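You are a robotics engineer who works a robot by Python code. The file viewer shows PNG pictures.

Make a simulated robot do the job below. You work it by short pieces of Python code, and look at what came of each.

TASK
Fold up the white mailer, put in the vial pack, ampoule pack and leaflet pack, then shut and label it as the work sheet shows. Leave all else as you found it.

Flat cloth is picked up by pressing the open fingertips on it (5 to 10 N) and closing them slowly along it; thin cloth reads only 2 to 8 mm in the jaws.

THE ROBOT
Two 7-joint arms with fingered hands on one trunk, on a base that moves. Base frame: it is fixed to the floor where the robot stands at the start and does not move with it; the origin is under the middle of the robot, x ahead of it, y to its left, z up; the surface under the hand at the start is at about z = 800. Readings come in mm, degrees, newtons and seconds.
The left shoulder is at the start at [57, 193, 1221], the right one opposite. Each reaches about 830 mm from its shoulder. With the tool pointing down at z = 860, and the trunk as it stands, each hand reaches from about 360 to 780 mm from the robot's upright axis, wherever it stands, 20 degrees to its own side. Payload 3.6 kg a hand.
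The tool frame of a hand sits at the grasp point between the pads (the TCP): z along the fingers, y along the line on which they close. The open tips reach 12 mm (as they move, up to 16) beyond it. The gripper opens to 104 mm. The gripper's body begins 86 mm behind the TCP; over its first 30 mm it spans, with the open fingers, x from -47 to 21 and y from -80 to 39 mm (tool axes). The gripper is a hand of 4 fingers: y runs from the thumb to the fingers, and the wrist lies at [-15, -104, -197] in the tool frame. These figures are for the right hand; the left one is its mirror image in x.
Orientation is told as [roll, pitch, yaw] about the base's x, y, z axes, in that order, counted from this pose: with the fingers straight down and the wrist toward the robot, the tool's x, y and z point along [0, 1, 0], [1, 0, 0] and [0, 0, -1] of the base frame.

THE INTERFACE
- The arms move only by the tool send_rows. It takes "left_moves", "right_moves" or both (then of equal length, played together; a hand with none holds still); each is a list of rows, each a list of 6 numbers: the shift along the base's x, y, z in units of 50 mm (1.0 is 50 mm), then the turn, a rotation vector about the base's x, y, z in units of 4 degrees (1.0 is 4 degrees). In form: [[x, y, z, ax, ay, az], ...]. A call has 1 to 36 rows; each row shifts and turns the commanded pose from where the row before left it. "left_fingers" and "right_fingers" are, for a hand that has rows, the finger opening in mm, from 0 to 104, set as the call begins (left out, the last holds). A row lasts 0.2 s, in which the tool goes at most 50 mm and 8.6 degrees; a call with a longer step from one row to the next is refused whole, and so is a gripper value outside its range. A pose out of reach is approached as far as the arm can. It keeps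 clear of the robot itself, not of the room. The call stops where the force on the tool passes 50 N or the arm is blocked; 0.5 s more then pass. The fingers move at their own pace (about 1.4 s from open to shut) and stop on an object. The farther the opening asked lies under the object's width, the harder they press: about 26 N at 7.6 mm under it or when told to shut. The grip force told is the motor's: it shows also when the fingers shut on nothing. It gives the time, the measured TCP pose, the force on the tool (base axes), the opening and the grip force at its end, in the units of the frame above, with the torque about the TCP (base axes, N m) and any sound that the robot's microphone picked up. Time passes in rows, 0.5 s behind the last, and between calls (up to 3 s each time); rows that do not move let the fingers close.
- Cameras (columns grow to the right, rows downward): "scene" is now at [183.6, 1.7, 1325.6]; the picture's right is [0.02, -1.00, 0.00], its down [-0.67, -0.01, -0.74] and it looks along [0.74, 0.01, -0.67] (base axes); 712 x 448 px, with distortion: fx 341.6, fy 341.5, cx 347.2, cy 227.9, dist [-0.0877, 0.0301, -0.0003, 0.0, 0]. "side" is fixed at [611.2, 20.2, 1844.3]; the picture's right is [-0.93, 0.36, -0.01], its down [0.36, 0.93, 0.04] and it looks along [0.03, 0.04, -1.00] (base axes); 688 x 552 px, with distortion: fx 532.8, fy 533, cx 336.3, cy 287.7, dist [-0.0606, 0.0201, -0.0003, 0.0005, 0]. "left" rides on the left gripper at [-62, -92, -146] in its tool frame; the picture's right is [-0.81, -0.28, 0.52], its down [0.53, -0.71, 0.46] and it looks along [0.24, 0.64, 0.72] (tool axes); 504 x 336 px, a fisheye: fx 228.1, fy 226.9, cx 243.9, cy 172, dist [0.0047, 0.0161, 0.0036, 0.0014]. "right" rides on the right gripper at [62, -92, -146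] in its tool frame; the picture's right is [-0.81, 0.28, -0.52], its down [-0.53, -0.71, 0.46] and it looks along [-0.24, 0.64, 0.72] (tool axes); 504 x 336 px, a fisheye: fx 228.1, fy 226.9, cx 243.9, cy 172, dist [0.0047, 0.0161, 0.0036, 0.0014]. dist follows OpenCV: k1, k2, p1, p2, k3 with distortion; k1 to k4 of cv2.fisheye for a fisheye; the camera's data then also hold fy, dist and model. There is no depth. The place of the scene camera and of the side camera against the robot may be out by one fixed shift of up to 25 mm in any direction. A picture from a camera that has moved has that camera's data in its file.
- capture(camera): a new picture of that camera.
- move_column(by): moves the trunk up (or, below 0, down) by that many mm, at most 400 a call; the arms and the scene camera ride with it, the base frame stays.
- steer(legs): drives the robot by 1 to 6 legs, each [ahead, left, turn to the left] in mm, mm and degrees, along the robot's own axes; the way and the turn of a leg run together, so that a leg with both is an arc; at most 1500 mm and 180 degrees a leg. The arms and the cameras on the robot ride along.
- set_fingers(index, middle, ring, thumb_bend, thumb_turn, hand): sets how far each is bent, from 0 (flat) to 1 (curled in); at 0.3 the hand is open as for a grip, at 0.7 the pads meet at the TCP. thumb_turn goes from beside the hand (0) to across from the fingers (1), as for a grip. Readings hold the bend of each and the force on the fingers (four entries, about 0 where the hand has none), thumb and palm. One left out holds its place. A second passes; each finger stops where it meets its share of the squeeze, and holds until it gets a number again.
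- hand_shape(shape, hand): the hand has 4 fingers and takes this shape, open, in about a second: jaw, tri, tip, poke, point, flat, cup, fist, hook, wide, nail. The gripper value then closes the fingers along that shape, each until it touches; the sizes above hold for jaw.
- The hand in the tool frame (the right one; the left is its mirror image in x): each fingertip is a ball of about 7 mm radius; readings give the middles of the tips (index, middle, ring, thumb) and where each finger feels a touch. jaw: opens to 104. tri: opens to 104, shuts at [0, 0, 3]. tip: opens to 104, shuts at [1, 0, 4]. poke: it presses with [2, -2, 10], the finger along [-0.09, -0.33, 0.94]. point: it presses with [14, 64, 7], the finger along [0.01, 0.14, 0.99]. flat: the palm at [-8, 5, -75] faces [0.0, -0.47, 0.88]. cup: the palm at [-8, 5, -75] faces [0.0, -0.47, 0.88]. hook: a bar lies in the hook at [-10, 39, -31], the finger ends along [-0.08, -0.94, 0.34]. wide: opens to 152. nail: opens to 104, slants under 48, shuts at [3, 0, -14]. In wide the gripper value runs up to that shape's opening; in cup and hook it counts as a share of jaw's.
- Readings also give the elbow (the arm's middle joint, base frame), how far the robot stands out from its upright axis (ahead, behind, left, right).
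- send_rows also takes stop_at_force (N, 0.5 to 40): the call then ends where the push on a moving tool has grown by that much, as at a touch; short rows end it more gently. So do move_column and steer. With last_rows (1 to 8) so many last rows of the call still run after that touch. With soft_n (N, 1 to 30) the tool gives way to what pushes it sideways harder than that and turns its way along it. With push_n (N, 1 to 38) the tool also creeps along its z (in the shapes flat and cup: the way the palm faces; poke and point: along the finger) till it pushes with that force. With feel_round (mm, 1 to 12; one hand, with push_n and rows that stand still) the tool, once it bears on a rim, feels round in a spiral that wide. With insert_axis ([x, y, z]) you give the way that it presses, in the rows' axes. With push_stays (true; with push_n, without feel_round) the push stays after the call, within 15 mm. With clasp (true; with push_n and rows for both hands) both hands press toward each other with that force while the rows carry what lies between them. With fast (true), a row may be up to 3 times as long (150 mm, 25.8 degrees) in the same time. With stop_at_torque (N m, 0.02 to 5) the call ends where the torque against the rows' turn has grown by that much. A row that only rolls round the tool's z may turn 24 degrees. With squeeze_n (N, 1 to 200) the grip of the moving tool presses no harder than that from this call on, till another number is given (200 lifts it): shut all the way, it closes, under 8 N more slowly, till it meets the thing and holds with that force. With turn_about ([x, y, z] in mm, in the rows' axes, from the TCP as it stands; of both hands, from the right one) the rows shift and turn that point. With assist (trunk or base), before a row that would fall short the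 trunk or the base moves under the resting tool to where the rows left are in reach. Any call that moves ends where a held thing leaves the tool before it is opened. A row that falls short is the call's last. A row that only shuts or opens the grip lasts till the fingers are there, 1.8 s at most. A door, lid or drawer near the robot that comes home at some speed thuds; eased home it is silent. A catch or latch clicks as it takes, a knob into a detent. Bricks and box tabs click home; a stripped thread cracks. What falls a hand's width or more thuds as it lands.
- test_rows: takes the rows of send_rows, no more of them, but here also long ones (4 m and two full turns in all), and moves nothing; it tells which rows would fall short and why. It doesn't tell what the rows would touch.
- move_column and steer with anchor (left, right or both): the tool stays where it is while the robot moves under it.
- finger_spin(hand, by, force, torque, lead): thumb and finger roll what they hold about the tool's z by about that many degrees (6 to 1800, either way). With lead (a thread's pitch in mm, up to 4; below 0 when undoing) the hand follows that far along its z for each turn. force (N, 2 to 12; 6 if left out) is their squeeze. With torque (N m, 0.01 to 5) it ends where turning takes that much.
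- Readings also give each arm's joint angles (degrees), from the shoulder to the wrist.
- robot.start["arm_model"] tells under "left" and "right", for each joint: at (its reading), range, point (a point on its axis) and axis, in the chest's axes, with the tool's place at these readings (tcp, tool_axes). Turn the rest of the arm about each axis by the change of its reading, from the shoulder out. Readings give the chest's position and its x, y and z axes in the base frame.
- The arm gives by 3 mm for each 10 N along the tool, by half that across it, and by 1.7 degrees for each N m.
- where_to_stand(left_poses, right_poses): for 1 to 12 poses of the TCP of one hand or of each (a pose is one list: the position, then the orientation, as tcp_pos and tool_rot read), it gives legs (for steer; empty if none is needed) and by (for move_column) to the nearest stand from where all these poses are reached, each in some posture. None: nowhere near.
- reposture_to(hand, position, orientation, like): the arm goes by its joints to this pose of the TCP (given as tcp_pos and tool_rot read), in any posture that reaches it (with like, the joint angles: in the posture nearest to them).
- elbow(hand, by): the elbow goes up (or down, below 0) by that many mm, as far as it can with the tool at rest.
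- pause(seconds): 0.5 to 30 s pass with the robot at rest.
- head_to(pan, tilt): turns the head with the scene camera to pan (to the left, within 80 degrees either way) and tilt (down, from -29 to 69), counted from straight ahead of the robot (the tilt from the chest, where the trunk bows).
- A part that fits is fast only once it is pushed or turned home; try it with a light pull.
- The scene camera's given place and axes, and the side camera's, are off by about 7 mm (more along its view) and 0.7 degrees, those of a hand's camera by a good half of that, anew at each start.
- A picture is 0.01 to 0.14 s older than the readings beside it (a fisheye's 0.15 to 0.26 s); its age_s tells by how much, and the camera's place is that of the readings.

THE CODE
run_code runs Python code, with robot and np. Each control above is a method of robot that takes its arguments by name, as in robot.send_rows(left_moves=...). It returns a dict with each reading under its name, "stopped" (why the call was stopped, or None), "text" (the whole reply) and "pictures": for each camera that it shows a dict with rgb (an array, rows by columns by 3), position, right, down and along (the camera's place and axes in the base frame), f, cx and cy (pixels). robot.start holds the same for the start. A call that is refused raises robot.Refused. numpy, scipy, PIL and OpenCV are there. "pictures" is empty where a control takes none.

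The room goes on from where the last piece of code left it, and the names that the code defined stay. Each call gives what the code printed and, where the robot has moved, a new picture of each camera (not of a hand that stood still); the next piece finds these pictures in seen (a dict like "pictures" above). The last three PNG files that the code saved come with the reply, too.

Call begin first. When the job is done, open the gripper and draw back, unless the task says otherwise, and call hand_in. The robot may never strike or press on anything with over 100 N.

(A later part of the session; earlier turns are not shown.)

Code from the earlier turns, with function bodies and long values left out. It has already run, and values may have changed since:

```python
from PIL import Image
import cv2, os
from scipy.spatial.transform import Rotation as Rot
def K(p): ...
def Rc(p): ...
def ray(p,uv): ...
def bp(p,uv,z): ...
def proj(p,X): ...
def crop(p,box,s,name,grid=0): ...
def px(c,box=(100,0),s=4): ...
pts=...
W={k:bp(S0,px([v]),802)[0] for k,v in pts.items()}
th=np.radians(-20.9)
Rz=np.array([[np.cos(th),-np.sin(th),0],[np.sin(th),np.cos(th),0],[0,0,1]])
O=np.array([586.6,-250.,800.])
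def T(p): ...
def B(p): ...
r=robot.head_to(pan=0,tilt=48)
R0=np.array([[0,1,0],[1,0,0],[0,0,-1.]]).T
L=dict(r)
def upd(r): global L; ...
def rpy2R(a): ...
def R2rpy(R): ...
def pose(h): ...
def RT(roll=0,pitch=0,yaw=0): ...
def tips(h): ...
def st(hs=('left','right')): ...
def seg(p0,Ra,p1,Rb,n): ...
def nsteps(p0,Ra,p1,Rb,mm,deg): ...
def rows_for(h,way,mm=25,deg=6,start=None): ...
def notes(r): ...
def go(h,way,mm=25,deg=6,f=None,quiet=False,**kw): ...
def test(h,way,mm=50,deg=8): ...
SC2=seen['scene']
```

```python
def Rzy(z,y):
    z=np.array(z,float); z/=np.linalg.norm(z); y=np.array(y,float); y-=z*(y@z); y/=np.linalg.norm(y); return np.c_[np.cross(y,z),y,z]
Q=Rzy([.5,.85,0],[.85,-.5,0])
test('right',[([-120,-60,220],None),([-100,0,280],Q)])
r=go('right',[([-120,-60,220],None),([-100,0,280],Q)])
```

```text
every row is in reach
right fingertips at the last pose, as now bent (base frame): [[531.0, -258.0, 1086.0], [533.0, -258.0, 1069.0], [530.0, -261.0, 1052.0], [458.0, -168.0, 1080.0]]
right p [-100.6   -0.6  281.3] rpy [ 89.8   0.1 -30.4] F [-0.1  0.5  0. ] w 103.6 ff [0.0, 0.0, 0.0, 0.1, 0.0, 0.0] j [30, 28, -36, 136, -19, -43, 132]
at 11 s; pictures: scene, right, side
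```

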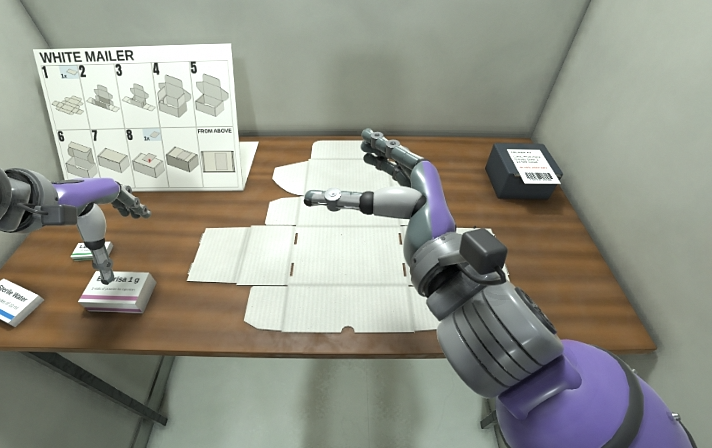

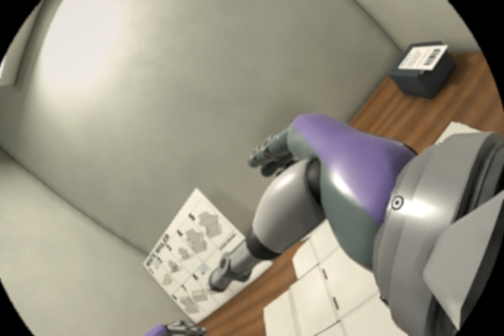

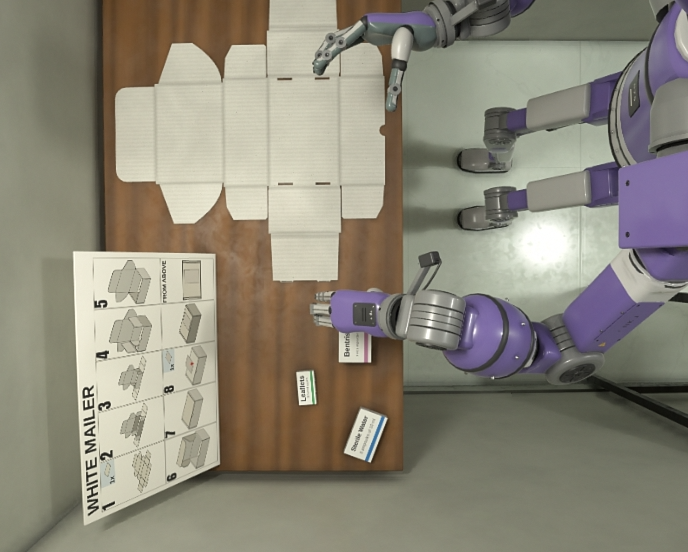

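```python
r=go('right',[([-60,100,430],Q)])
def toolview(p,h,ax=(1,2),lim=(-140,130,-200,40),s=2.0,off=0):
    P_,R_=pose(h); a=np.arange(lim[0],lim[1],1/s); b=np.arange(lim[2],lim[3],1/s)
    A,Bb=np.meshgrid(a,b); X=np.full(A.shape+(3,),float(off)); X[...,ax[0]]=A; X[...,ax[1]]=Bb
    uv=proj(p,B(X.reshape(-1,3)@R_.T+P_)).reshape(A.shape+(2,)).astype(np.float32)
    im=cv2.remap(p['rgb'],uv[...,0],uv[...,1],cv2.INTER_CUBIC)
    for x in range(-200,200,20):
        X_=int((x-lim[0])*s); 
        if x%40==0: cv2.putText(im,str(x),(X_-10,12),0,0.35,(255,0,0),1); cv2.putText(im,str(x),(2,int((x-lim[2])*s)+4),0,0.35,(255,0,0),1)
        for y in range(-200,200,20): cv2.circle(im,(X_,int((y-lim[2])*s)),1,(255,0,0),-1)
    for t in L[h+'_fingertips']: cv2.circle(im,(int((t[ax[0]]-lim[0])*s),int((t[ax[1]]-lim[2])*s)),2,(0,255,0),-1)
    return im
ims=[]
def snap(nm):
    p=robot.capture(camera='side')['pictures']['side']; im=toolview(p,'right'); cv2.putText(im,nm,(200,35),0,0.7,(255,255,0),2); ims.append(im)
    print(nm,L['right_bend'],L['right_fingertips'],L['right_gripper_width'])
Z=[[0]*6]
snap('jaw')
upd(robot.send_rows(right_moves=Z*8,right_fingers=0)); snap('jaw0')
upd(robot.hand_shape(shape='nail',hand='right')); snap('nail')
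upd(robot.send_rows(right_moves=Z*8,right_fingers=30)); snap('nail30')
upd(robot.send_rows(right_moves=Z*8,right_fingers=0)); snap('nail0')
for s_ in ('poke','point','flat','hook','wide','tip','cup'):
    upd(robot.hand_shape(shape=s_,hand='right')); upd(robot.pause(seconds=.5)); snap(s_)
Image.fromarray(np.vstack([np.hstack(ims[0:3]),np.hstack(ims[3:6])])).save('a.png')
Image.fromarray(np.vstack([np.hstack(ims[6:9]),np.hstack(ims[9:12])])).save('b.png')
```

```text
right p [-59.2 100.6 429. ] rpy [ 90.1  -0.2 -30.5] F [ 0.7 -0.7 -0.5] w 103.6 ff [0.0, 0.1, 0.0, 0.0, 0.0, 0.1] j [68, 10, -48, 129, -10, -74, 131]
jaw [0.3, 0.3, 0.3, 0.3, 0.97] [[6.3, 58.1, 2.7], [-11.1, 58.9, 4.0], [-27.8, 58.7, -0.5], [0.1, -58.4, 1.8]] 103.6
jaw0 [0.7, 0.71, 0.71, 0.73, 1.0] [[6.6, 4.6, 4.2], [-11.9, 2.6, 3.1], [-27.1, 3.2, -0.1], [-0.6, 0.4, 1.1]] 0.0
nail [0.32, 0.92, 0.94, 0.34, 0.98] [[0.0, 56.5, 2.4], [-8.9, -5.7, -46.2], [-24.3, -9.4, -51.6], [0.2, -53.1, 3.2]] 96.8
nail30 [0.7, 0.93, 0.95, 0.5, 1.0] [[1.5, 21.4, -13.5], [-9.6, -4.0, -46.9], [-24.9, -6.8, -55.5], [1.8, -22.6, -15.1]] 30.5
nail0 [0.77, 1.0, 1.0, 0.52, 1.0] [[4.3, 3.1, -14.0], [-8.5, -1.8, -58.0], [-25.2, -5.3, -65.2], [2.8, -6.3, -15.2]] 0.0
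poke [0.71, 0.93, 0.95, 1.0, 1.0] [[2.9, 1.3, 2.6], [-9.1, -3.6, -46.8], [-24.9, -6.8, -55.1], [6.5, -2.9, -40.9]] 0.0
point [0.29, 1.0, 1.0, 0.99, 0.87] [[14.4, 63.1, 0.2], [-9.2, -7.5, -57.3], [-25.1, -9.3, -63.1], [18.1, 31.2, -27.2]] 0.0
flat [0.0, 0.0, 0.0, 0.7, 0.0] [[11.3, 95.7, -23.5], [-10.7, 106.1, -19.1], [-33.2, 96.9, -24.0], [40.1, 55.9, -45.9]] 0.0
hook [0.59, 0.52, 0.58, 0.77, 0.13] [[8.0, 33.5, -16.3], [-9.6, 37.3, -10.4], [-27.4, 30.6, -15.7], [48.8, 48.8, -41.8]] 40.2
wide [0.14, 0.16, 0.13, 0.0, 1.0] [[6.0, 82.2, -14.6], [-11.0, 83.1, -14.4], [-28.2, 82.8, -16.5], [-0.5, -83.5, -14.8]] 152.2
tip [0.32, 0.93, 0.95, 0.35, 0.97] [[-0.2, 55.2, 3.8], [-9.5, -4.9, -46.8], [-24.9, -7.1, -56.1], [0.4, -59.2, 1.3]] 93.5
cup [0.0, 0.0, 0.0, 0.34, 0.25] [[18.7, 97.7, -26.9], [-9.0, 109.4, -22.3], [-37.9, 100.5, -28.0], [53.9, 40.1, -35.9]] 59.9
at 39 s; pictures: scene, right, side, a.png, b.png
```

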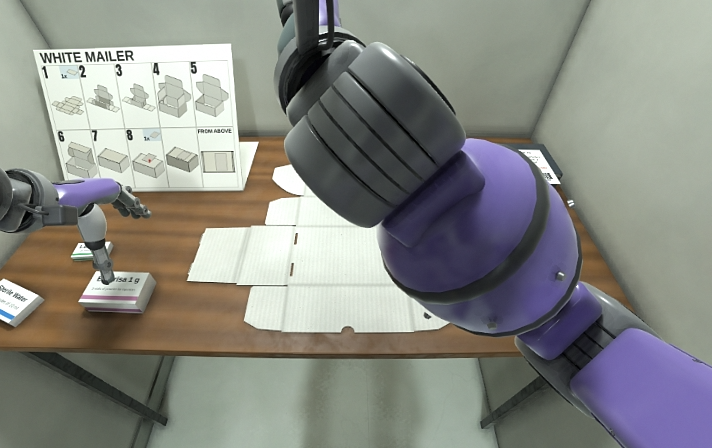

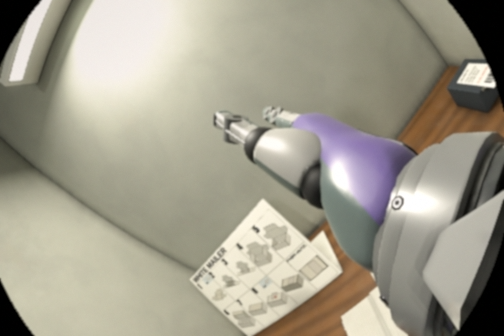

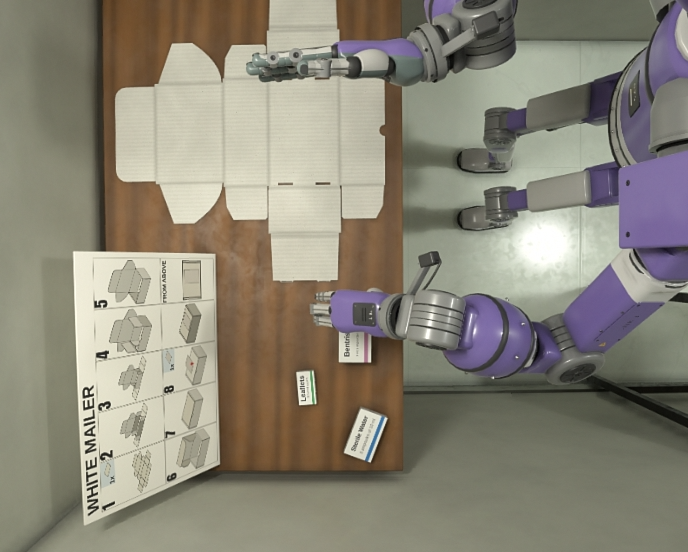

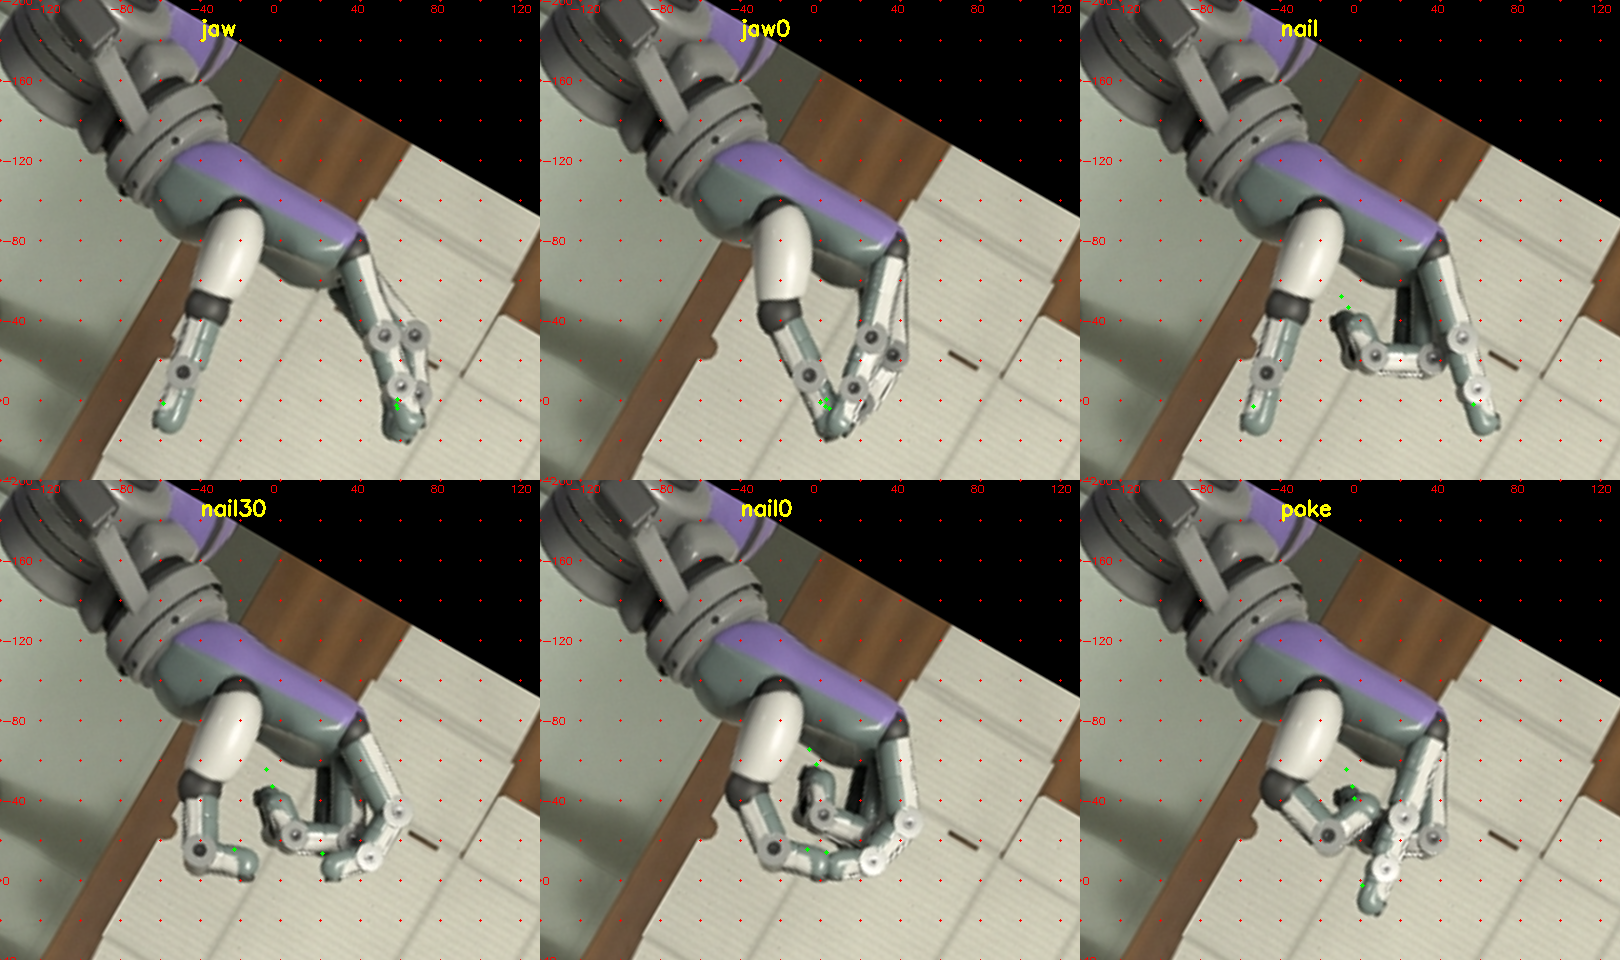

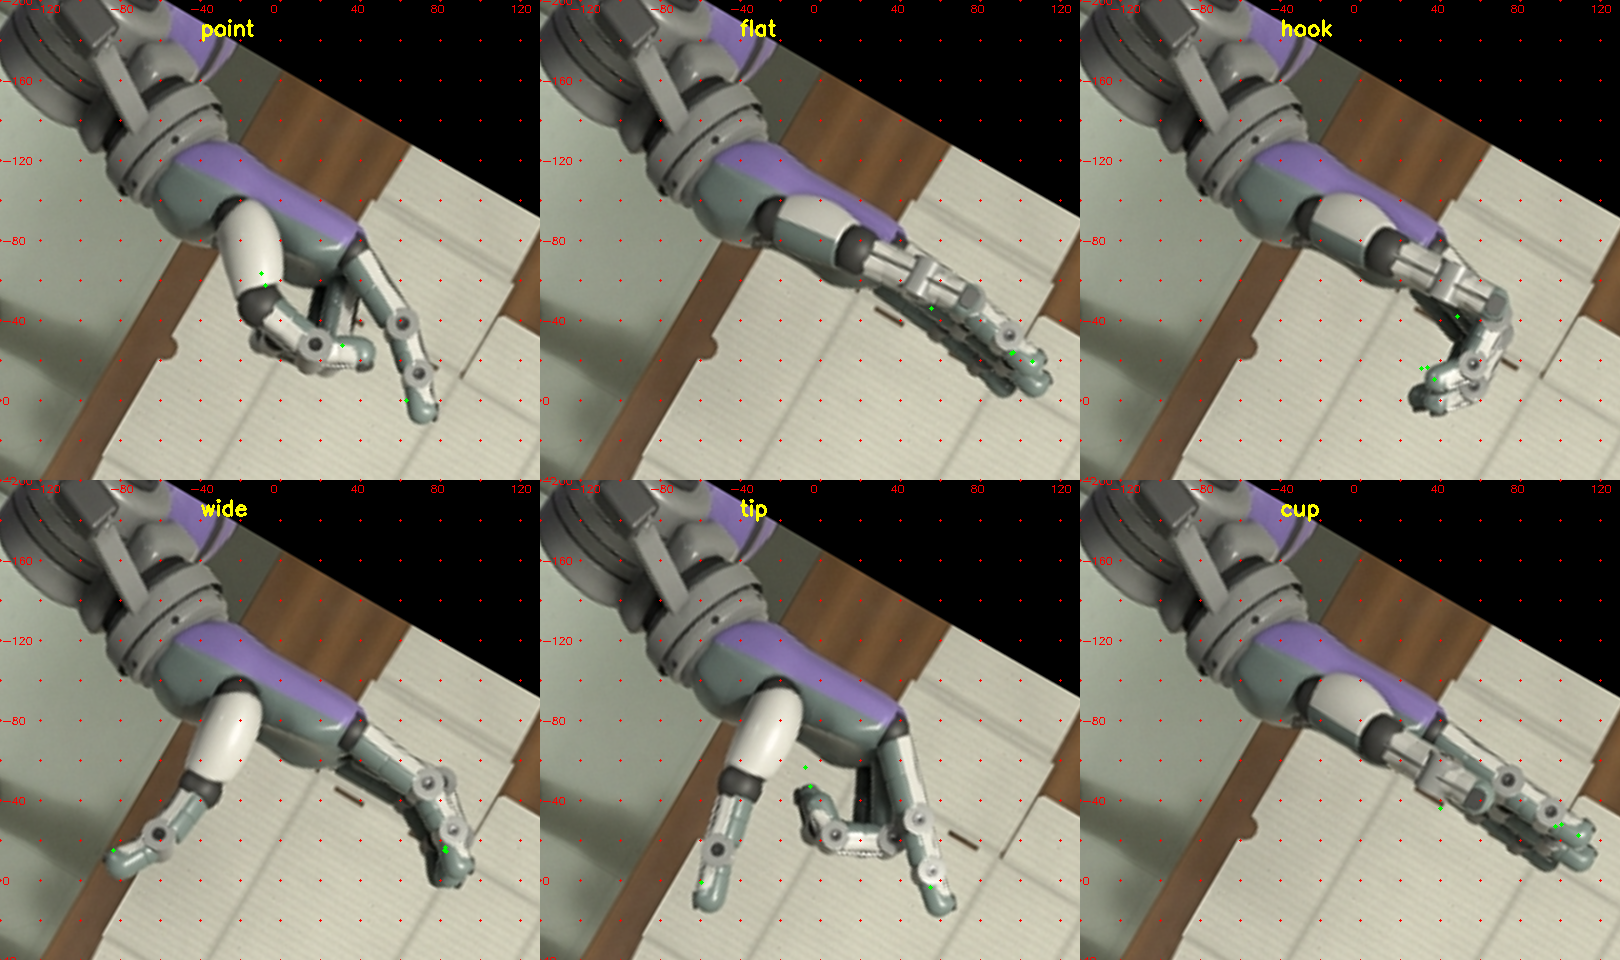

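```python
upd(robot.hand_shape(shape='poke',hand='right'))
r=go('right',[([-100,0,280],Q),([-120,-60,220],RT()),([-100,-200,150],RT())])
QL=Rzy([1,-.2,-.15],[-.2,-1,0])
test('left',[([-70,220,160],QL),([-60,200,90],QL)])
```

```text
right p [ -99.4 -200.   149.4] rpy [-0.2 -0.1  0. ] F [1.3 0.3 0.1] w 0.0 ff [0.0, 0.0, 0.1, 0.1, 0.0, 0.0] j [82, 63, -70, 128, 41, -75, 66]
every row is in reach
left fingertips at the last pose, as now bent (base frame): [[573.0, -92.0, 883.0], [575.0, -95.0, 900.0], [573.0, -95.0, 917.0], [635.0, 7.0, 889.0]]
at 47 s; pictures: scene, right, side
```

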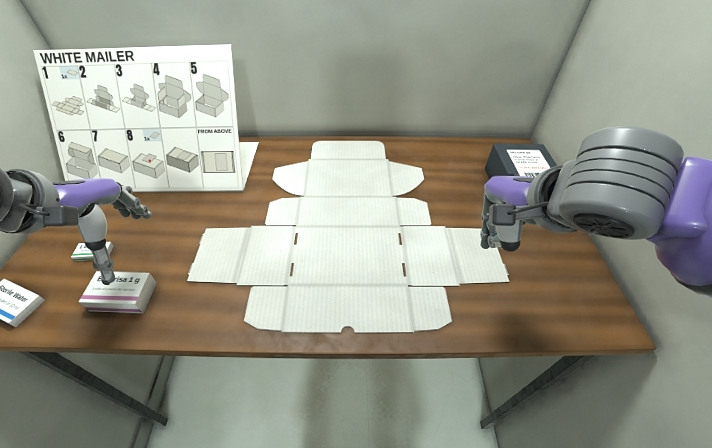

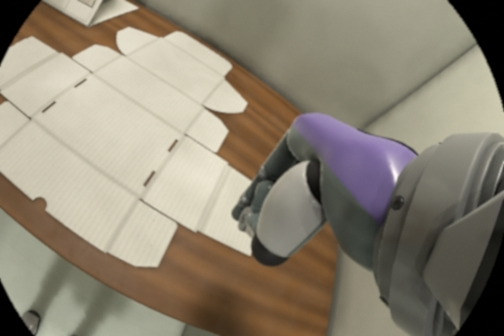

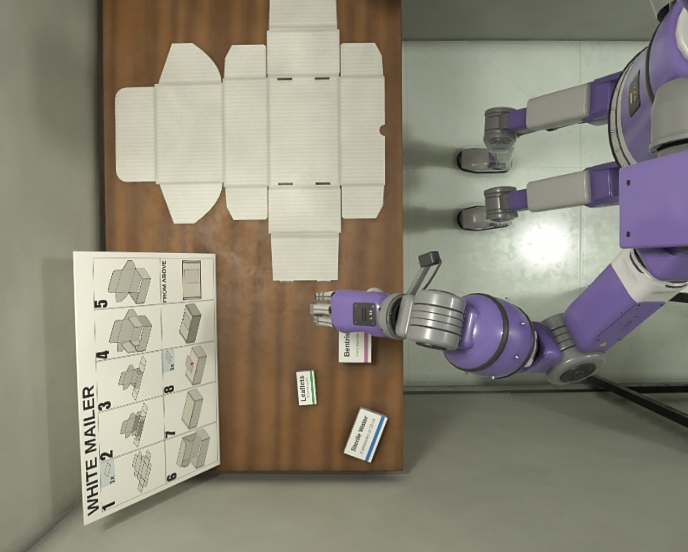

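```python
def st(hs=('left','right')):
    if isinstance(hs,str): hs=[hs]
    for h in hs:
        p,R=pose(h)
        print(h,'p',p,'rpy',R2rpy(R),'F',np.array(L[h+'_contact_force'])@Rz,'w',L[h+'_gripper_width'],'ff',L[h+'_finger forces'],'j',np.round(L[h+'_joint angles']).astype(int).tolist(),'elb',np.round(T(L[h+'_elbow'])),'out',L['stands out'][2:])
    if L.get('stopped'): print('STOPPED',L['stopped'])
st()
CAL=[('scene',seen['scene'],None),('side',seen['side'],None),('right',seen['right'],pose('right'))]
upd(robot.elbow(hand='right',by=-120)); st('right')
r=go('left',[([-70,220,160],QL),([-60,200,90],QL)])
upd(robot.pause(seconds=.5))
p=robot.capture(camera='left')['pictures']['left']; print(T(p['position']))
CAL.append(('left',p,pose('left')))
crop(p,(0,0,504,336),3,'a.png')
```

```text
left p [-97.  315.4 147. ] rpy [-0.1 -0.1 -0.1] F [-0.2 -0.7 -0.5] w 103.6 ff [0.0, 0.0, 0.1, 0.0, 0.0, 0.0] j [34, 39, 4, 121, 36, -91, 17] elb [-440.  397.  188.] out [465.0, 528.0]
right p [ -99.4 -200.   149.4] rpy [-0.2 -0.1  0. ] F [1.3 0.3 0.1] w 0.0 ff [0.0, 0.0, 0.1, 0.1, 0.0, 0.0] j [82, 63, -70, 128, 41, -75, 66] elb [-365. -456.  345.] out [465.0, 528.0]
right p [ -99.7 -199.9  147.9] rpy [-0.2  0.  -0.1] F [0.  0.4 0. ] w 0.0 ff [0.1, 0.1, 0.0, 0.0, 0.1, 0.1] j [48, 45, -26, 128, 32, -92, 43] elb [-385. -401.  224.] out [465.0, 481.0]
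left p [-59.8 198.7  89.2] rpy [  82.     0.  -101.1] F [ 1.3 -0.  -0.1] w 103.6 ff [0.0, 0.1, 0.0, 0.0, 0.0, 0.0] j [33, 61, -44, 101, 6, 22, -42] elb [-462.  459.  257.] out [530.0, 481.0]
[-192.1  320.1   48.9]
at 54 s; pictures: scene, left, side, a.png
```

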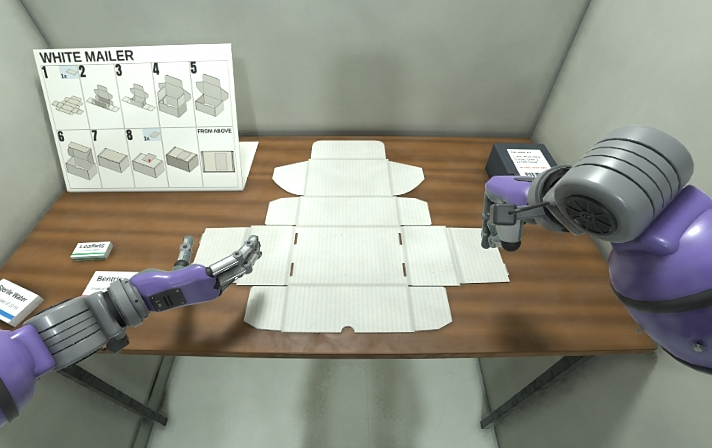

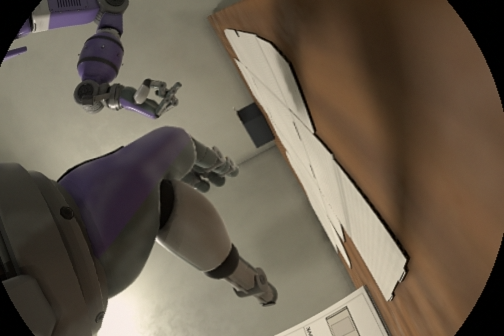

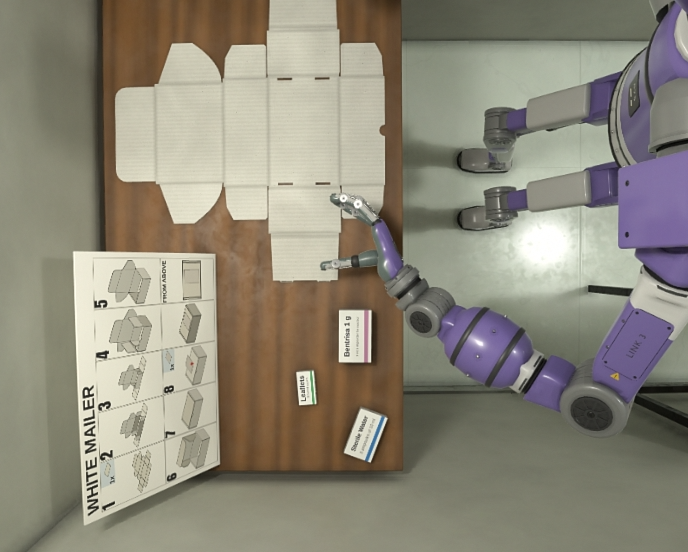

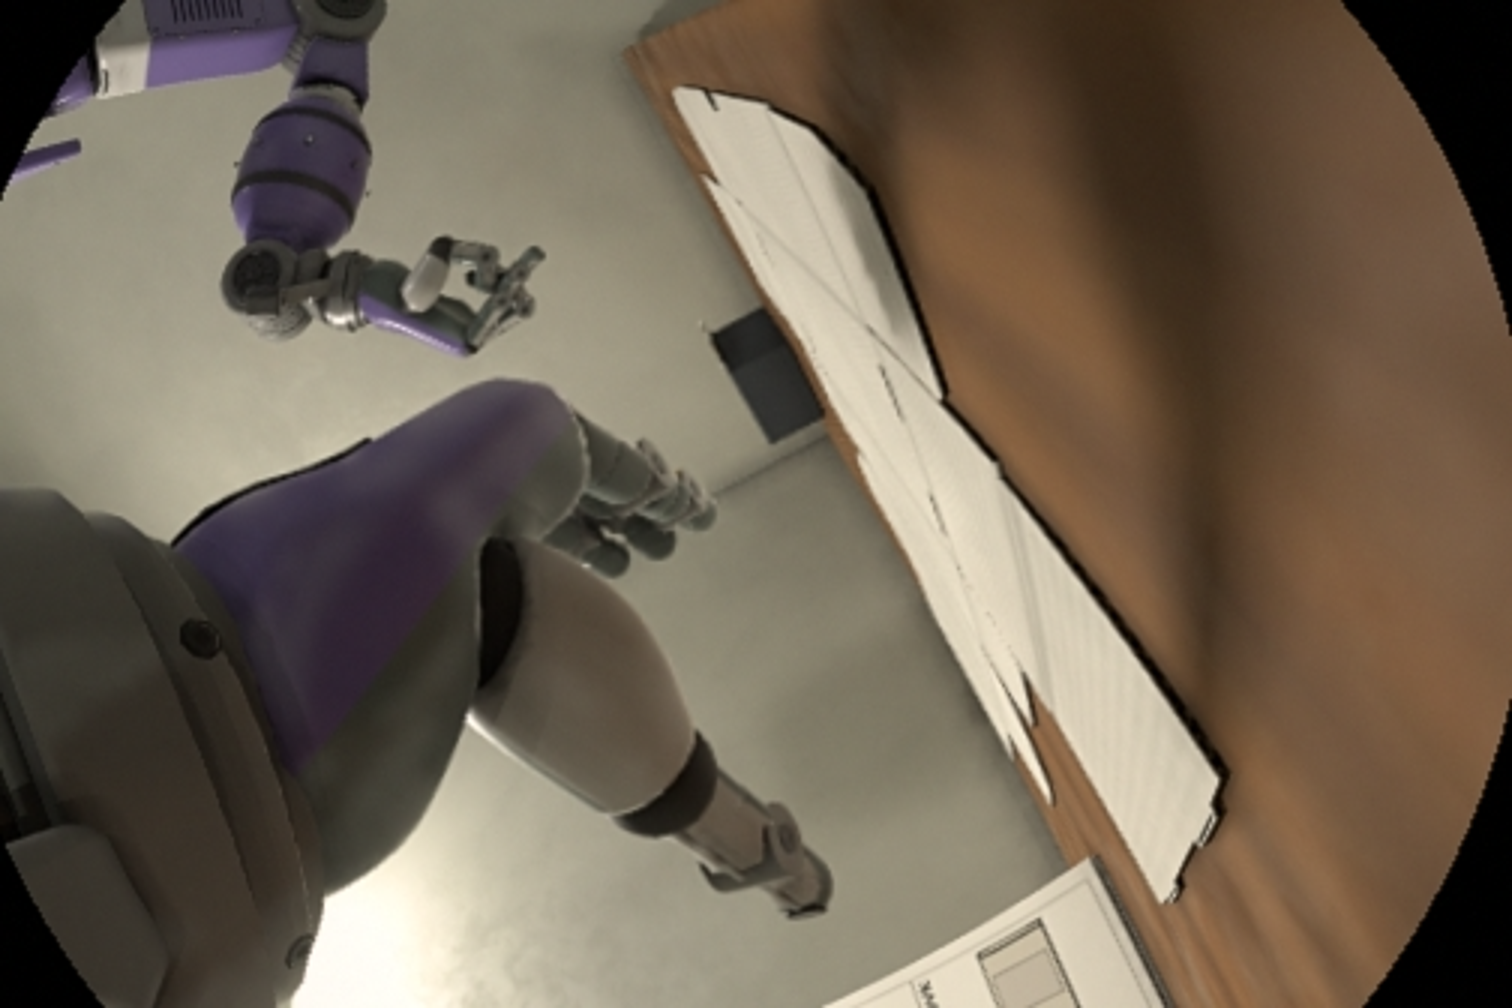

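```python
def cal(h):
    upd(robot.pause(seconds=.5)); p=robot.capture(camera=h)['pictures'][h]; CAL.append((h,p,pose(h)))
go('left',[([-70,220,160],QL),([-60,200,150],RT())]); upd(robot.hand_shape(shape='poke',hand='left')); cal('left')
for p_,Q_ in [([20,170,60],RT()),([40,120,100],RT(yaw=-50)),([60,150,150],RT(pitch=15,yaw=15)),([-60,110,40],RT(yaw=-10))]:
    go('left',[(p_,Q_)]); cal('left')
go('left',[([-80,260,160],RT())])
for p_,Q_ in [([20,-170,60],RT()),([40,-100,100],RT(yaw=45)),([60,-150,150],RT(pitch=15,yaw=-15)),([-60,-110,40],RT(yaw=10))]:
    go('right',[(p_,Q_)]); cal('right')
go('right',[([-100,-200,150],RT())])
Image.fromarray(np.vstack([np.hstack([c[1]['rgb'] for c in CAL[4:7]]),np.hstack([c[1]['rgb'] for c in CAL[7:10]]),np.hstack([c[1]['rgb'] for c in CAL[10:13]])])).save('a.png')
```

```text
left p [-60.  199.5 149.8] rpy [-0.2  0.2  0.4] F [-0.4  0.2  0.2] w 103.6 ff [0.0, 0.0, 0.0, 0.0, 0.1, 0.0] j [45, 14, -6, 119, 12, -102, 12] elb [-371.  270.  149.] out [324.0, 481.0]
left p [ 20.  171.2  60.5] rpy [ 0.1  0.  -0.1] F [ 0.9 -0.9 -0.4] w 0.0 ff [0.1, 0.1, 0.1, 0.0, 0.0, 0.0] j [50, 12, -15, 93, 9, -80, 16] elb [-349.  255.  162.] out [316.0, 481.0]
left p [ 39.1 118.4  99.6] rpy [  0.    0.2 -49.9] F [ 0.5 -0.5 -0.1] w 0.0 ff [0.1, 0.0, 0.0, 0.1, 0.0, 0.0] j [65, 16, -20, 76, 47, -80, -32] elb [-285.  272.  217.] out [335.0, 481.0]
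left p [ 62.2 150.9 149.7] rpy [-0.2 14.9 15. ] F [-0.7  0.9  0.8] w 0.0 ff [0.1, 0.0, 0.0, 0.1, 0.1, 0.0] j [78, 12, -29, 71, 20, -98, 35] elb [-246.  249.  263.] out [316.0, 481.0]
left p [-61.3 109.3  40. ] rpy [ -0.   -0.2 -10. ] F [-0.5  0.5  0.9] w 0.0 ff [0.0, 0.1, 0.0, 0.1, 0.0, 0.1] j [45, 26, -35, 109, 16, -78, 30] elb [-382.  318.  162.] out [385.0, 481.0]
left p [-79.1 260.  160.5] rpy [-0.4 -0.2 -0.2] F [ 0.  -0.4 -0.1] w 0.0 ff [0.0, 0.0, 0.0, 0.0, 0.0, 0.0] j [44, 44, -13, 122, 36, -91, 30] elb [-403.  407.  213.] out [481.0, 481.0]
right p [  21.3 -169.4   61.7] rpy [0.3 0.3 0. ] F [ 0.4  0.  -0.2] w 0.0 ff [0.0, 0.0, 0.0, 0.1, 0.1, 0.1] j [58, 29, -36, 92, 23, -74, 33] elb [-329. -323.  204.] out [480.0, 406.0]
right p [ 41.2 -99.5  98.5] rpy [ 0.  0. 45.] F [-1.   0.5  0.4] w 0.0 ff [0.0, 0.0, 0.0, 0.0, 0.1, 0.0] j [72, 26, -40, 78, 56, -69, -16] elb [-281. -305.  245.] out [480.0, 389.0]
right p [  58.6 -151.7  150.9] rpy [  0.1  15.1 -15.3] F [ 0.3 -1.   0.6] w 0.0 ff [0.0, 0.0, 0.1, 0.0, 0.1, 0.0] j [82, 19, -40, 71, 32, -95, 42] elb [-242. -275.  285.] out [480.0, 355.0]
right p [ -58.6 -110.    39.8] rpy [-0.1  0.   9.8] F [-0.4  0.4  0.3] w 0.0 ff [0.0, 0.0, 0.0, 0.0, 0.1, 0.0] j [53, 34, -47, 108, 22, -73, 41] elb [-362. -347.  197.] out [480.0, 427.0]
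right p [ -99.8 -198.1  150.4] rpy [0.4 0.1 0.5] F [-0.4 -0.3 -0.3] w 0.0 ff [0.1, 0.0, 0.1, 0.0, 0.0, 0.1] j [53, 51, -33, 128, 35, -88, 48] elb [-384. -419.  253.] out [480.0, 501.0]
at 86 s; pictures: scene, left, side, a.png
```

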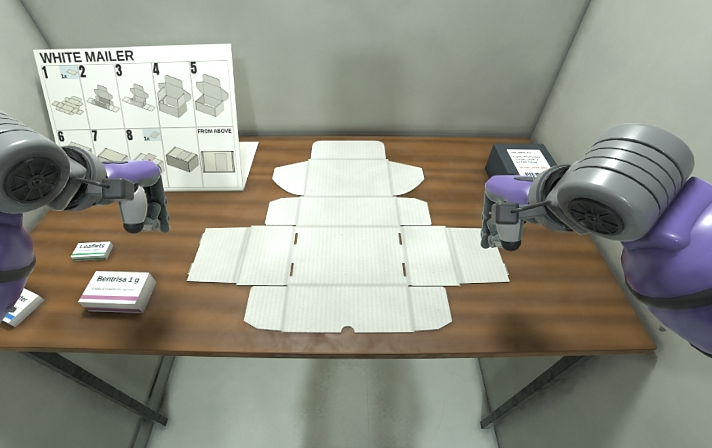

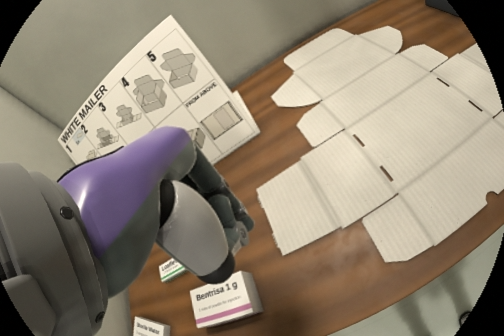

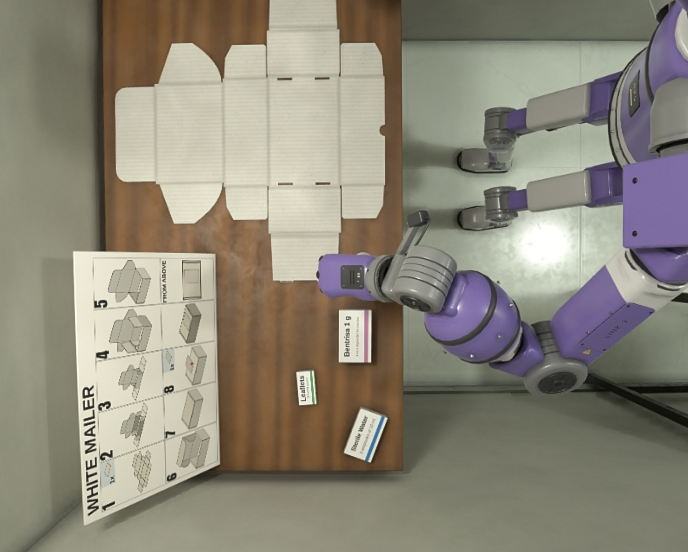

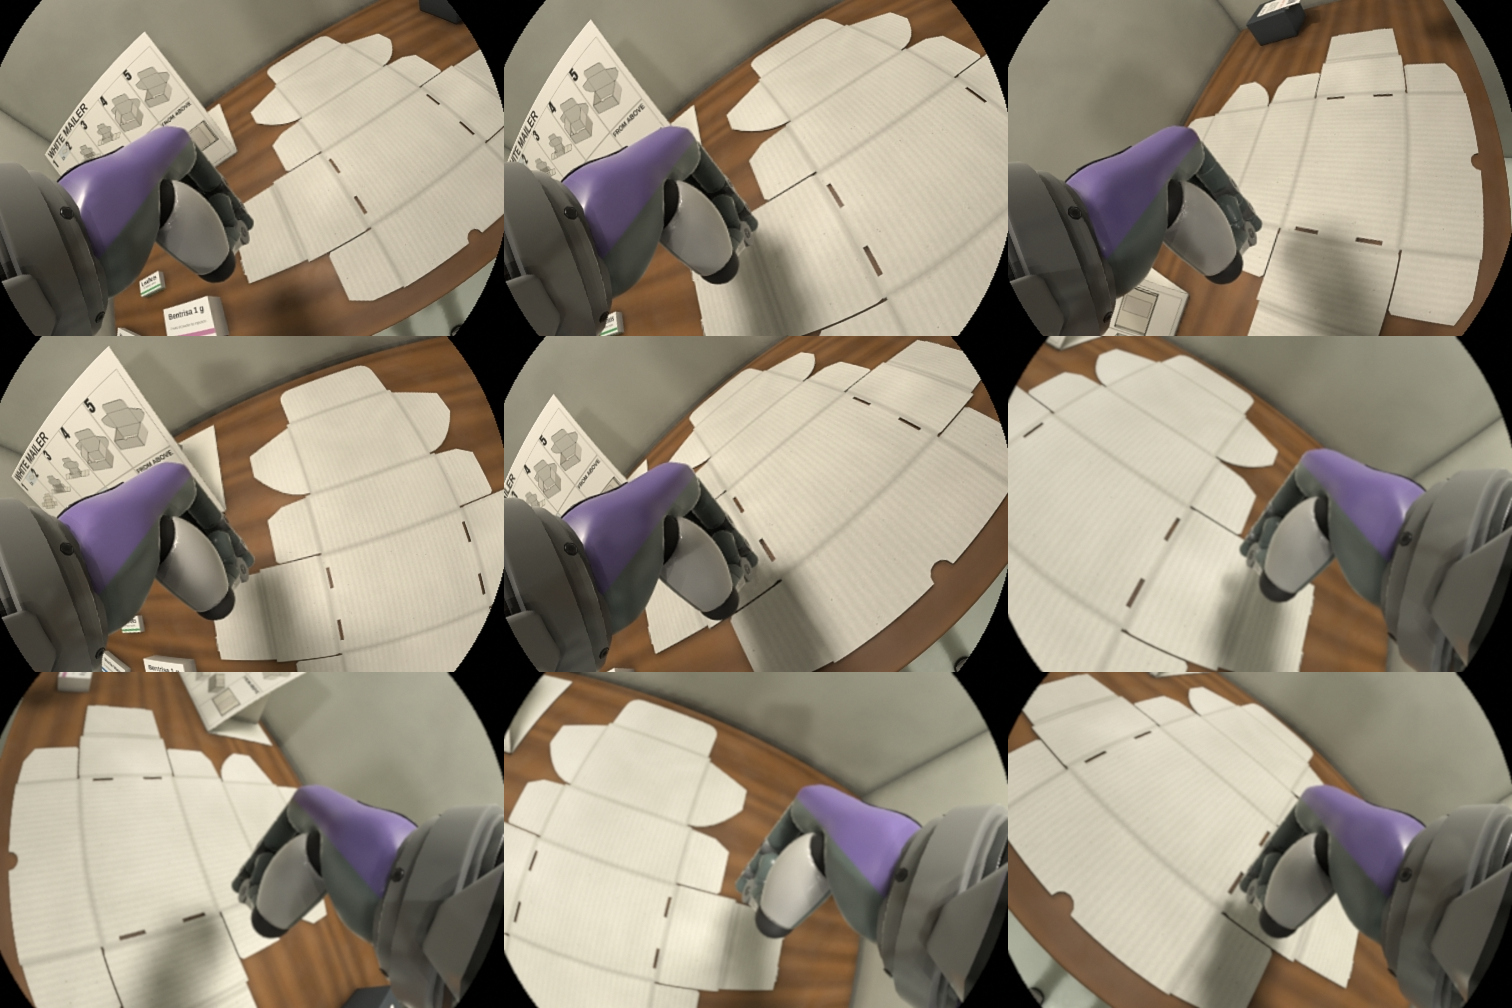

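```python
CAL[0]=('scene',seen['scene'],None); CAL[1]=('side',seen['side'],None)
def ortho(p,z=2,lim=(-220,420,-340,340),s=1.0):
    # picture: up = +u, left = +v
    u=np.arange(lim[1],lim[0],-1/s); v=np.arange(lim[3],lim[2],-1/s); V,U=np.meshgrid(v,u)
    X=np.stack([U,V,np.full_like(U,z)],-1).reshape(-1,3)
    uv=proj(p,B(X)).reshape(U.shape+(2,)).astype(np.float32)
    return cv2.remap(p['rgb'],uv[...,0],uv[...,1],cv2.INTER_CUBIC)
feat=[T(v)[:2] for k,v in W.items() if k not in ('sideL3','lidR','lidL','dustL0','tabL','tuckR','tuckL')]
feat+= [np.array(x) for x in [(365,-80),(365,85),(60,-290),(-62,-290)]]
def patch(p,c,hw,z=2): return cv2.GaussianBlur(ortho(p,z,(c[0]-hw-.5,c[0]+hw,c[1]-hw-.5,c[1]+hw),1).astype(np.float32)[...,2],(0,0),1.0)
def handmask(h,uv):
    x,y=uv
    if h=='right': x=503-x+0
    if h in('left','right'):
        return cv2.pointPolygonTest(np.array([(0,150),(130,125),(190,112),(270,215),(240,300),(130,290),(130,336),(0,336)],np.float32),(float(x),float(y)),True)>-10 or np.hypot(uv[0]-244,uv[1]-172)>245
    return False
def match(ref,imgs,feat,srch=16):
    obs=[]
    for i,(h,p,_) in enumerate(imgs):
        if i==3: continue
        for j,c in enumerate(feat):
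            uv=proj(p,B([*c,2]))[0]; H,Wd=p['rgb'].shape[:2]
            if not(12<uv[0]<Wd-12 and 12<uv[1]<H-12) or handmask(h,uv): continue
            t=patch(ref(c),c,16); a=patch(p,c,16+srch)
            m=cv2.matchTemplate(a,t,cv2.TM_CCOEFF_NORMED); y,x=np.unravel_index(m.argmax(),m.shape)
            if m.max()<.85 or not(0<x<m.shape[1]-1 and 0<y<m.shape[0]-1): continue
            dx=(m[y,x-1]-m[y,x+1])/(2*(m[y,x-1]-2*m[y,x]+m[y,x+1])); dy=(m[y-1,x]-m[y+1,x])/(2*(m[y-1,x]-2*m[y,x]+m[y+1,x]))
            q=c-np.array([y+dy-srch,x+dx-srch])
            obs.append((i,j,proj(p,B([*q,2]))[0],q-c))
    return obs
ref=lambda c: CAL[1][1] if c[1]>-220 else CAL[0][1]
obs=match(ref,CAL,feat)
for i in range(len(CAL)):
    d=np.array([o[3] for o in obs if o[0]==i]); 
    if len(d): print(i,CAL[i][0],len(d),np.median(d,0),d.std(0))
from scipy.optimize import least_squares
def corr(p,d):
    q=dict(p); R=Rc(p); q['position']=np.array(p['position'])+d[:3]@R
    R2=Rot.from_rotvec(np.radians(d[3:6])).as_matrix()@R
    q['right'],q['down'],q['along']=R2; return q
names=['scene','side','left','right']; nI=len(CAL); nF=len(feat)
def res(x):
    D=x[:24].reshape(4,6); z=x[24]; E=x[25:25+6*nI].reshape(nI,6); F=x[25+6*nI:].reshape(nF,2); out=[]
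    for i,(h,p,_) in enumerate(CAL):
        o=[o for o in obs if o[0]==i]
        if not o: continue
        q=corr(p,D[names.index(h)]+E[i]); X=np.c_[F[[a[1] for a in o]],np.full(len(o),z)]
        out.append(((proj(q,B(X))-np.array([a[2] for a in o]))/.5).ravel())
    out+=[(D/np.array([[15,15,15,.7,.7,.7]]*2+[[4,4,4,.5,.5,.5]]*2)).ravel(),(E/np.array([.5,.5,.5,.12,.12,.12])).ravel(),(F-np.array(feat)).ravel()/30,[(z-2)/3]]
    return np.concatenate(out)
x0=np.r_[np.zeros(24),2,np.zeros(6*nI),np.array(feat).ravel()]
s=least_squares(res,x0,loss='soft_l1'); x=s.x
np.set_printoptions(precision=2)
print(x[:24].reshape(4,6),x[24]); print(np.median(np.abs(res(x)[:2*len(obs)]))*.5); print(x[25:25+6*nI].reshape(nI,6)); print((x[25+6*nI:].reshape(nF,2)-feat).mean(0))
np.set_printoptions(precision=1)
```

```text
0 scene 45 [5.8 2.4] [2.4 2.7]
1 side 43 [0. 0.] [0.  0.1]
2 right 36 [-3.7 -7.2] [1.1 1.2]
4 left 28 [-13.    2.8] [1.1 1.2]
5 left 13 [-13.9  -0.1] [0.4 0.9]
6 left 24 [-8.8  4.6] [1.3 1.3]
7 left 8 [-15.1  -0.8] [0.5 1. ]
8 left 7 [-14.6   4.6] [0.9 0.4]
9 right 22 [-4.4 -7.9] [1.4 1.5]
10 right 26 [-5.2 -3.9] [1.5 1.1]
11 right 27 [-5.7 -7. ] [1.3 2.1]
12 right 22 [-5.5 -6.5] [1.8 2.6]
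[[ 9.03  6.46 -6.39  0.3   0.12 -0.04]
 [ 4.26 -2.85 -1.51 -0.07 -0.11 -0.41]
 [ 1.44 -7.88  0.58 -0.   -0.19  0.09]
 [ 1.28  0.85 -5.48  0.2   0.29  0.08]] 2.8841503535633617
0.07795201762699833
[[ 0.01  0.01 -0.01  0.01  0.   -0.  ]
 [ 0.   -0.   -0.   -0.   -0.   -0.01]
 [-0.37 -0.05 -0.26  0.08  0.06 -0.04]
 [ 0.   -0.    0.   -0.    0.    0.  ]
 [ 0.66  0.06 -0.13  0.03 -0.08  0.04]
 [-0.12  0.04  0.51  0.03  0.01 -0.03]
 [-0.15  0.02  0.18 -0.    0.02  0.02]
 [-0.28 -0.11 -0.2  -0.01  0.11 -0.  ]
 [ 0.14 -0.06 -0.22 -0.05 -0.07 -0.02]
 [-0.43  0.04 -0.16  0.02  0.07  0.03]
 [ 0.32 -0.22  0.35 -0.04 -0.04 -0.03]
 [ 0.04 -0.08  0.33 -0.02 -0.01  0.06]
 [ 0.44  0.36 -0.25 -0.03 -0.06 -0.01]]
[-8.66 -5.33]
at 86 s; pictures: none, as the robot has not moved
```

```python
DC={n:x[6*i:6*i+6].copy() for i,n in enumerate(names)}
def fix(h,p): return corr(p,DC[h])
def cap(h): return fix(h,robot.capture(camera=h)['pictures'][h])
Sd=fix('side',CAL[1][1])
W2={k:T(bp(Sd,px([v]),802.9)[0]) for k,v in pts.items()}
c=(W2['baseFL']+W2['baseBL']+W2['baseFR']+W2['baseBR'])/4
d=(W2['tuckR2']+W2['tuckL2'])/2-(W2['frontR']+W2['frontL'])/2; a1=np.degrees(np.arctan2(d[1],d[0]))
d=(W2['earFL1']+W2['earBL1']+W2['dustL1'])-(W2['earFR1']+W2['earBR1']+W2['dustR1']); a2=np.degrees(np.arctan2(d[1],d[0]))-90
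print(c,a1,a2)
O=B([c[0],c[1],0]); th=th+np.radians((a1+a2)/2); Rz=np.array([[np.cos(th),-np.sin(th),0],[np.sin(th),np.cos(th),0],[0,0,1]]); print(O,np.degrees(th))
def gridim(im,lim,s,step=20):
    im=im.copy()
    for u in range(-600,600,step):
        Y=int((lim[1]-u)*s)
        if 0<=Y<im.shape[0]: cv2.putText(im,str(u),(2,Y+4),0,0.4,(255,0,0),1)
        for v in range(-700,700,step):
            X=int((lim[3]-v)*s); cv2.circle(im,(X,Y),1,(255,0,0),-1)
    for v in range(-700,700,step): cv2.putText(im,str(v),(int((lim[3]-v)*s)-12,12),0,0.35,(255,0,0),1)
    return im
lim=(-200,390,-310,310)
Image.fromarray(gridim(ortho(Sd,2.9,lim,2.2),lim,2.2)).save('a.png')
lim=(-170,120,40,310)
Image.fromarray(gridim(ortho(fix('left',CAL[6][1]),2.9,lim,4),lim,4,10)).save('b.png')
for k,v in pts.items(): print(k,T(bp(Sd,px([v]),802.9)[0])[:2],end='; ')
```

```text
[-8.5 -4.6  2.9] -0.20677971681556642 -0.3471761095069894
[ 577.  -251.3  800. ] -21.176977913161277
baseFR [ -70.5 -106.6]; baseBR [  70.3 -107.2]; baseBL [ 70.4 106.8]; baseFL [-70.2 107. ]; frontR [-157.  -105.7]; frontL [-156.3  105.8]; notch [-146.4   -0.5]; earFR1 [ -73.9 -170.9]; earFR2 [-139.  -170.7]; earFR3 [-152.4 -146.7]; earFL1 [-73.1 170.6]; earFL2 [-138.9  169.7]; earFL3 [-152.2  145.6]; backR [ 158.1 -105. ]; backL [158.3 105.1]; earBR1 [  73.7 -169.8]; earBR2 [ 140.4 -170.2]; earBL1 [ 74.  170.6]; earBL2 [140.9 170.7]; lidR [293.8 -96.9]; lidL [293.2  97.6]; lidR0 [159.1 -97.7]; lidL0 [160.1  97.8]; tuckR [373.3 -73.4]; tuckL [373.2  71.6]; tuckR2 [293.9 -92.5]; tuckL2 [293.1  93.7]; dustR1 [ 258.4 -177. ]; dustR2 [ 217.7 -176.4]; dustL1 [258.5 176.6]; dustL2 [217.7 176.6]; dustL0 [285.7  98.7]; sideL1 [ 71.4 197.4]; sideL2 [-69.9 197.3]; sideL3 [ 67.1 203.3]; inL1 [ 63.8 290.4]; inL2 [-62.8 289.5]; tabL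 [ 38.2 294. ]; sideR1 [  71.1 -197.1]; sideR2 [ -70.3 -197.3]; slot1 [  51.8 -102.5]; slot2 [  23. -102.]; slot3 [ -21.8 -102.8]; slot4 [ -50.  -102.5]; slot5 [ 52.2 101.7]; slot6 [ 22.9 102.1]; slot7 [-21.  101.6]; slot8 [-49.8 101.9];
at 86 s; pictures: a.png, b.png
```

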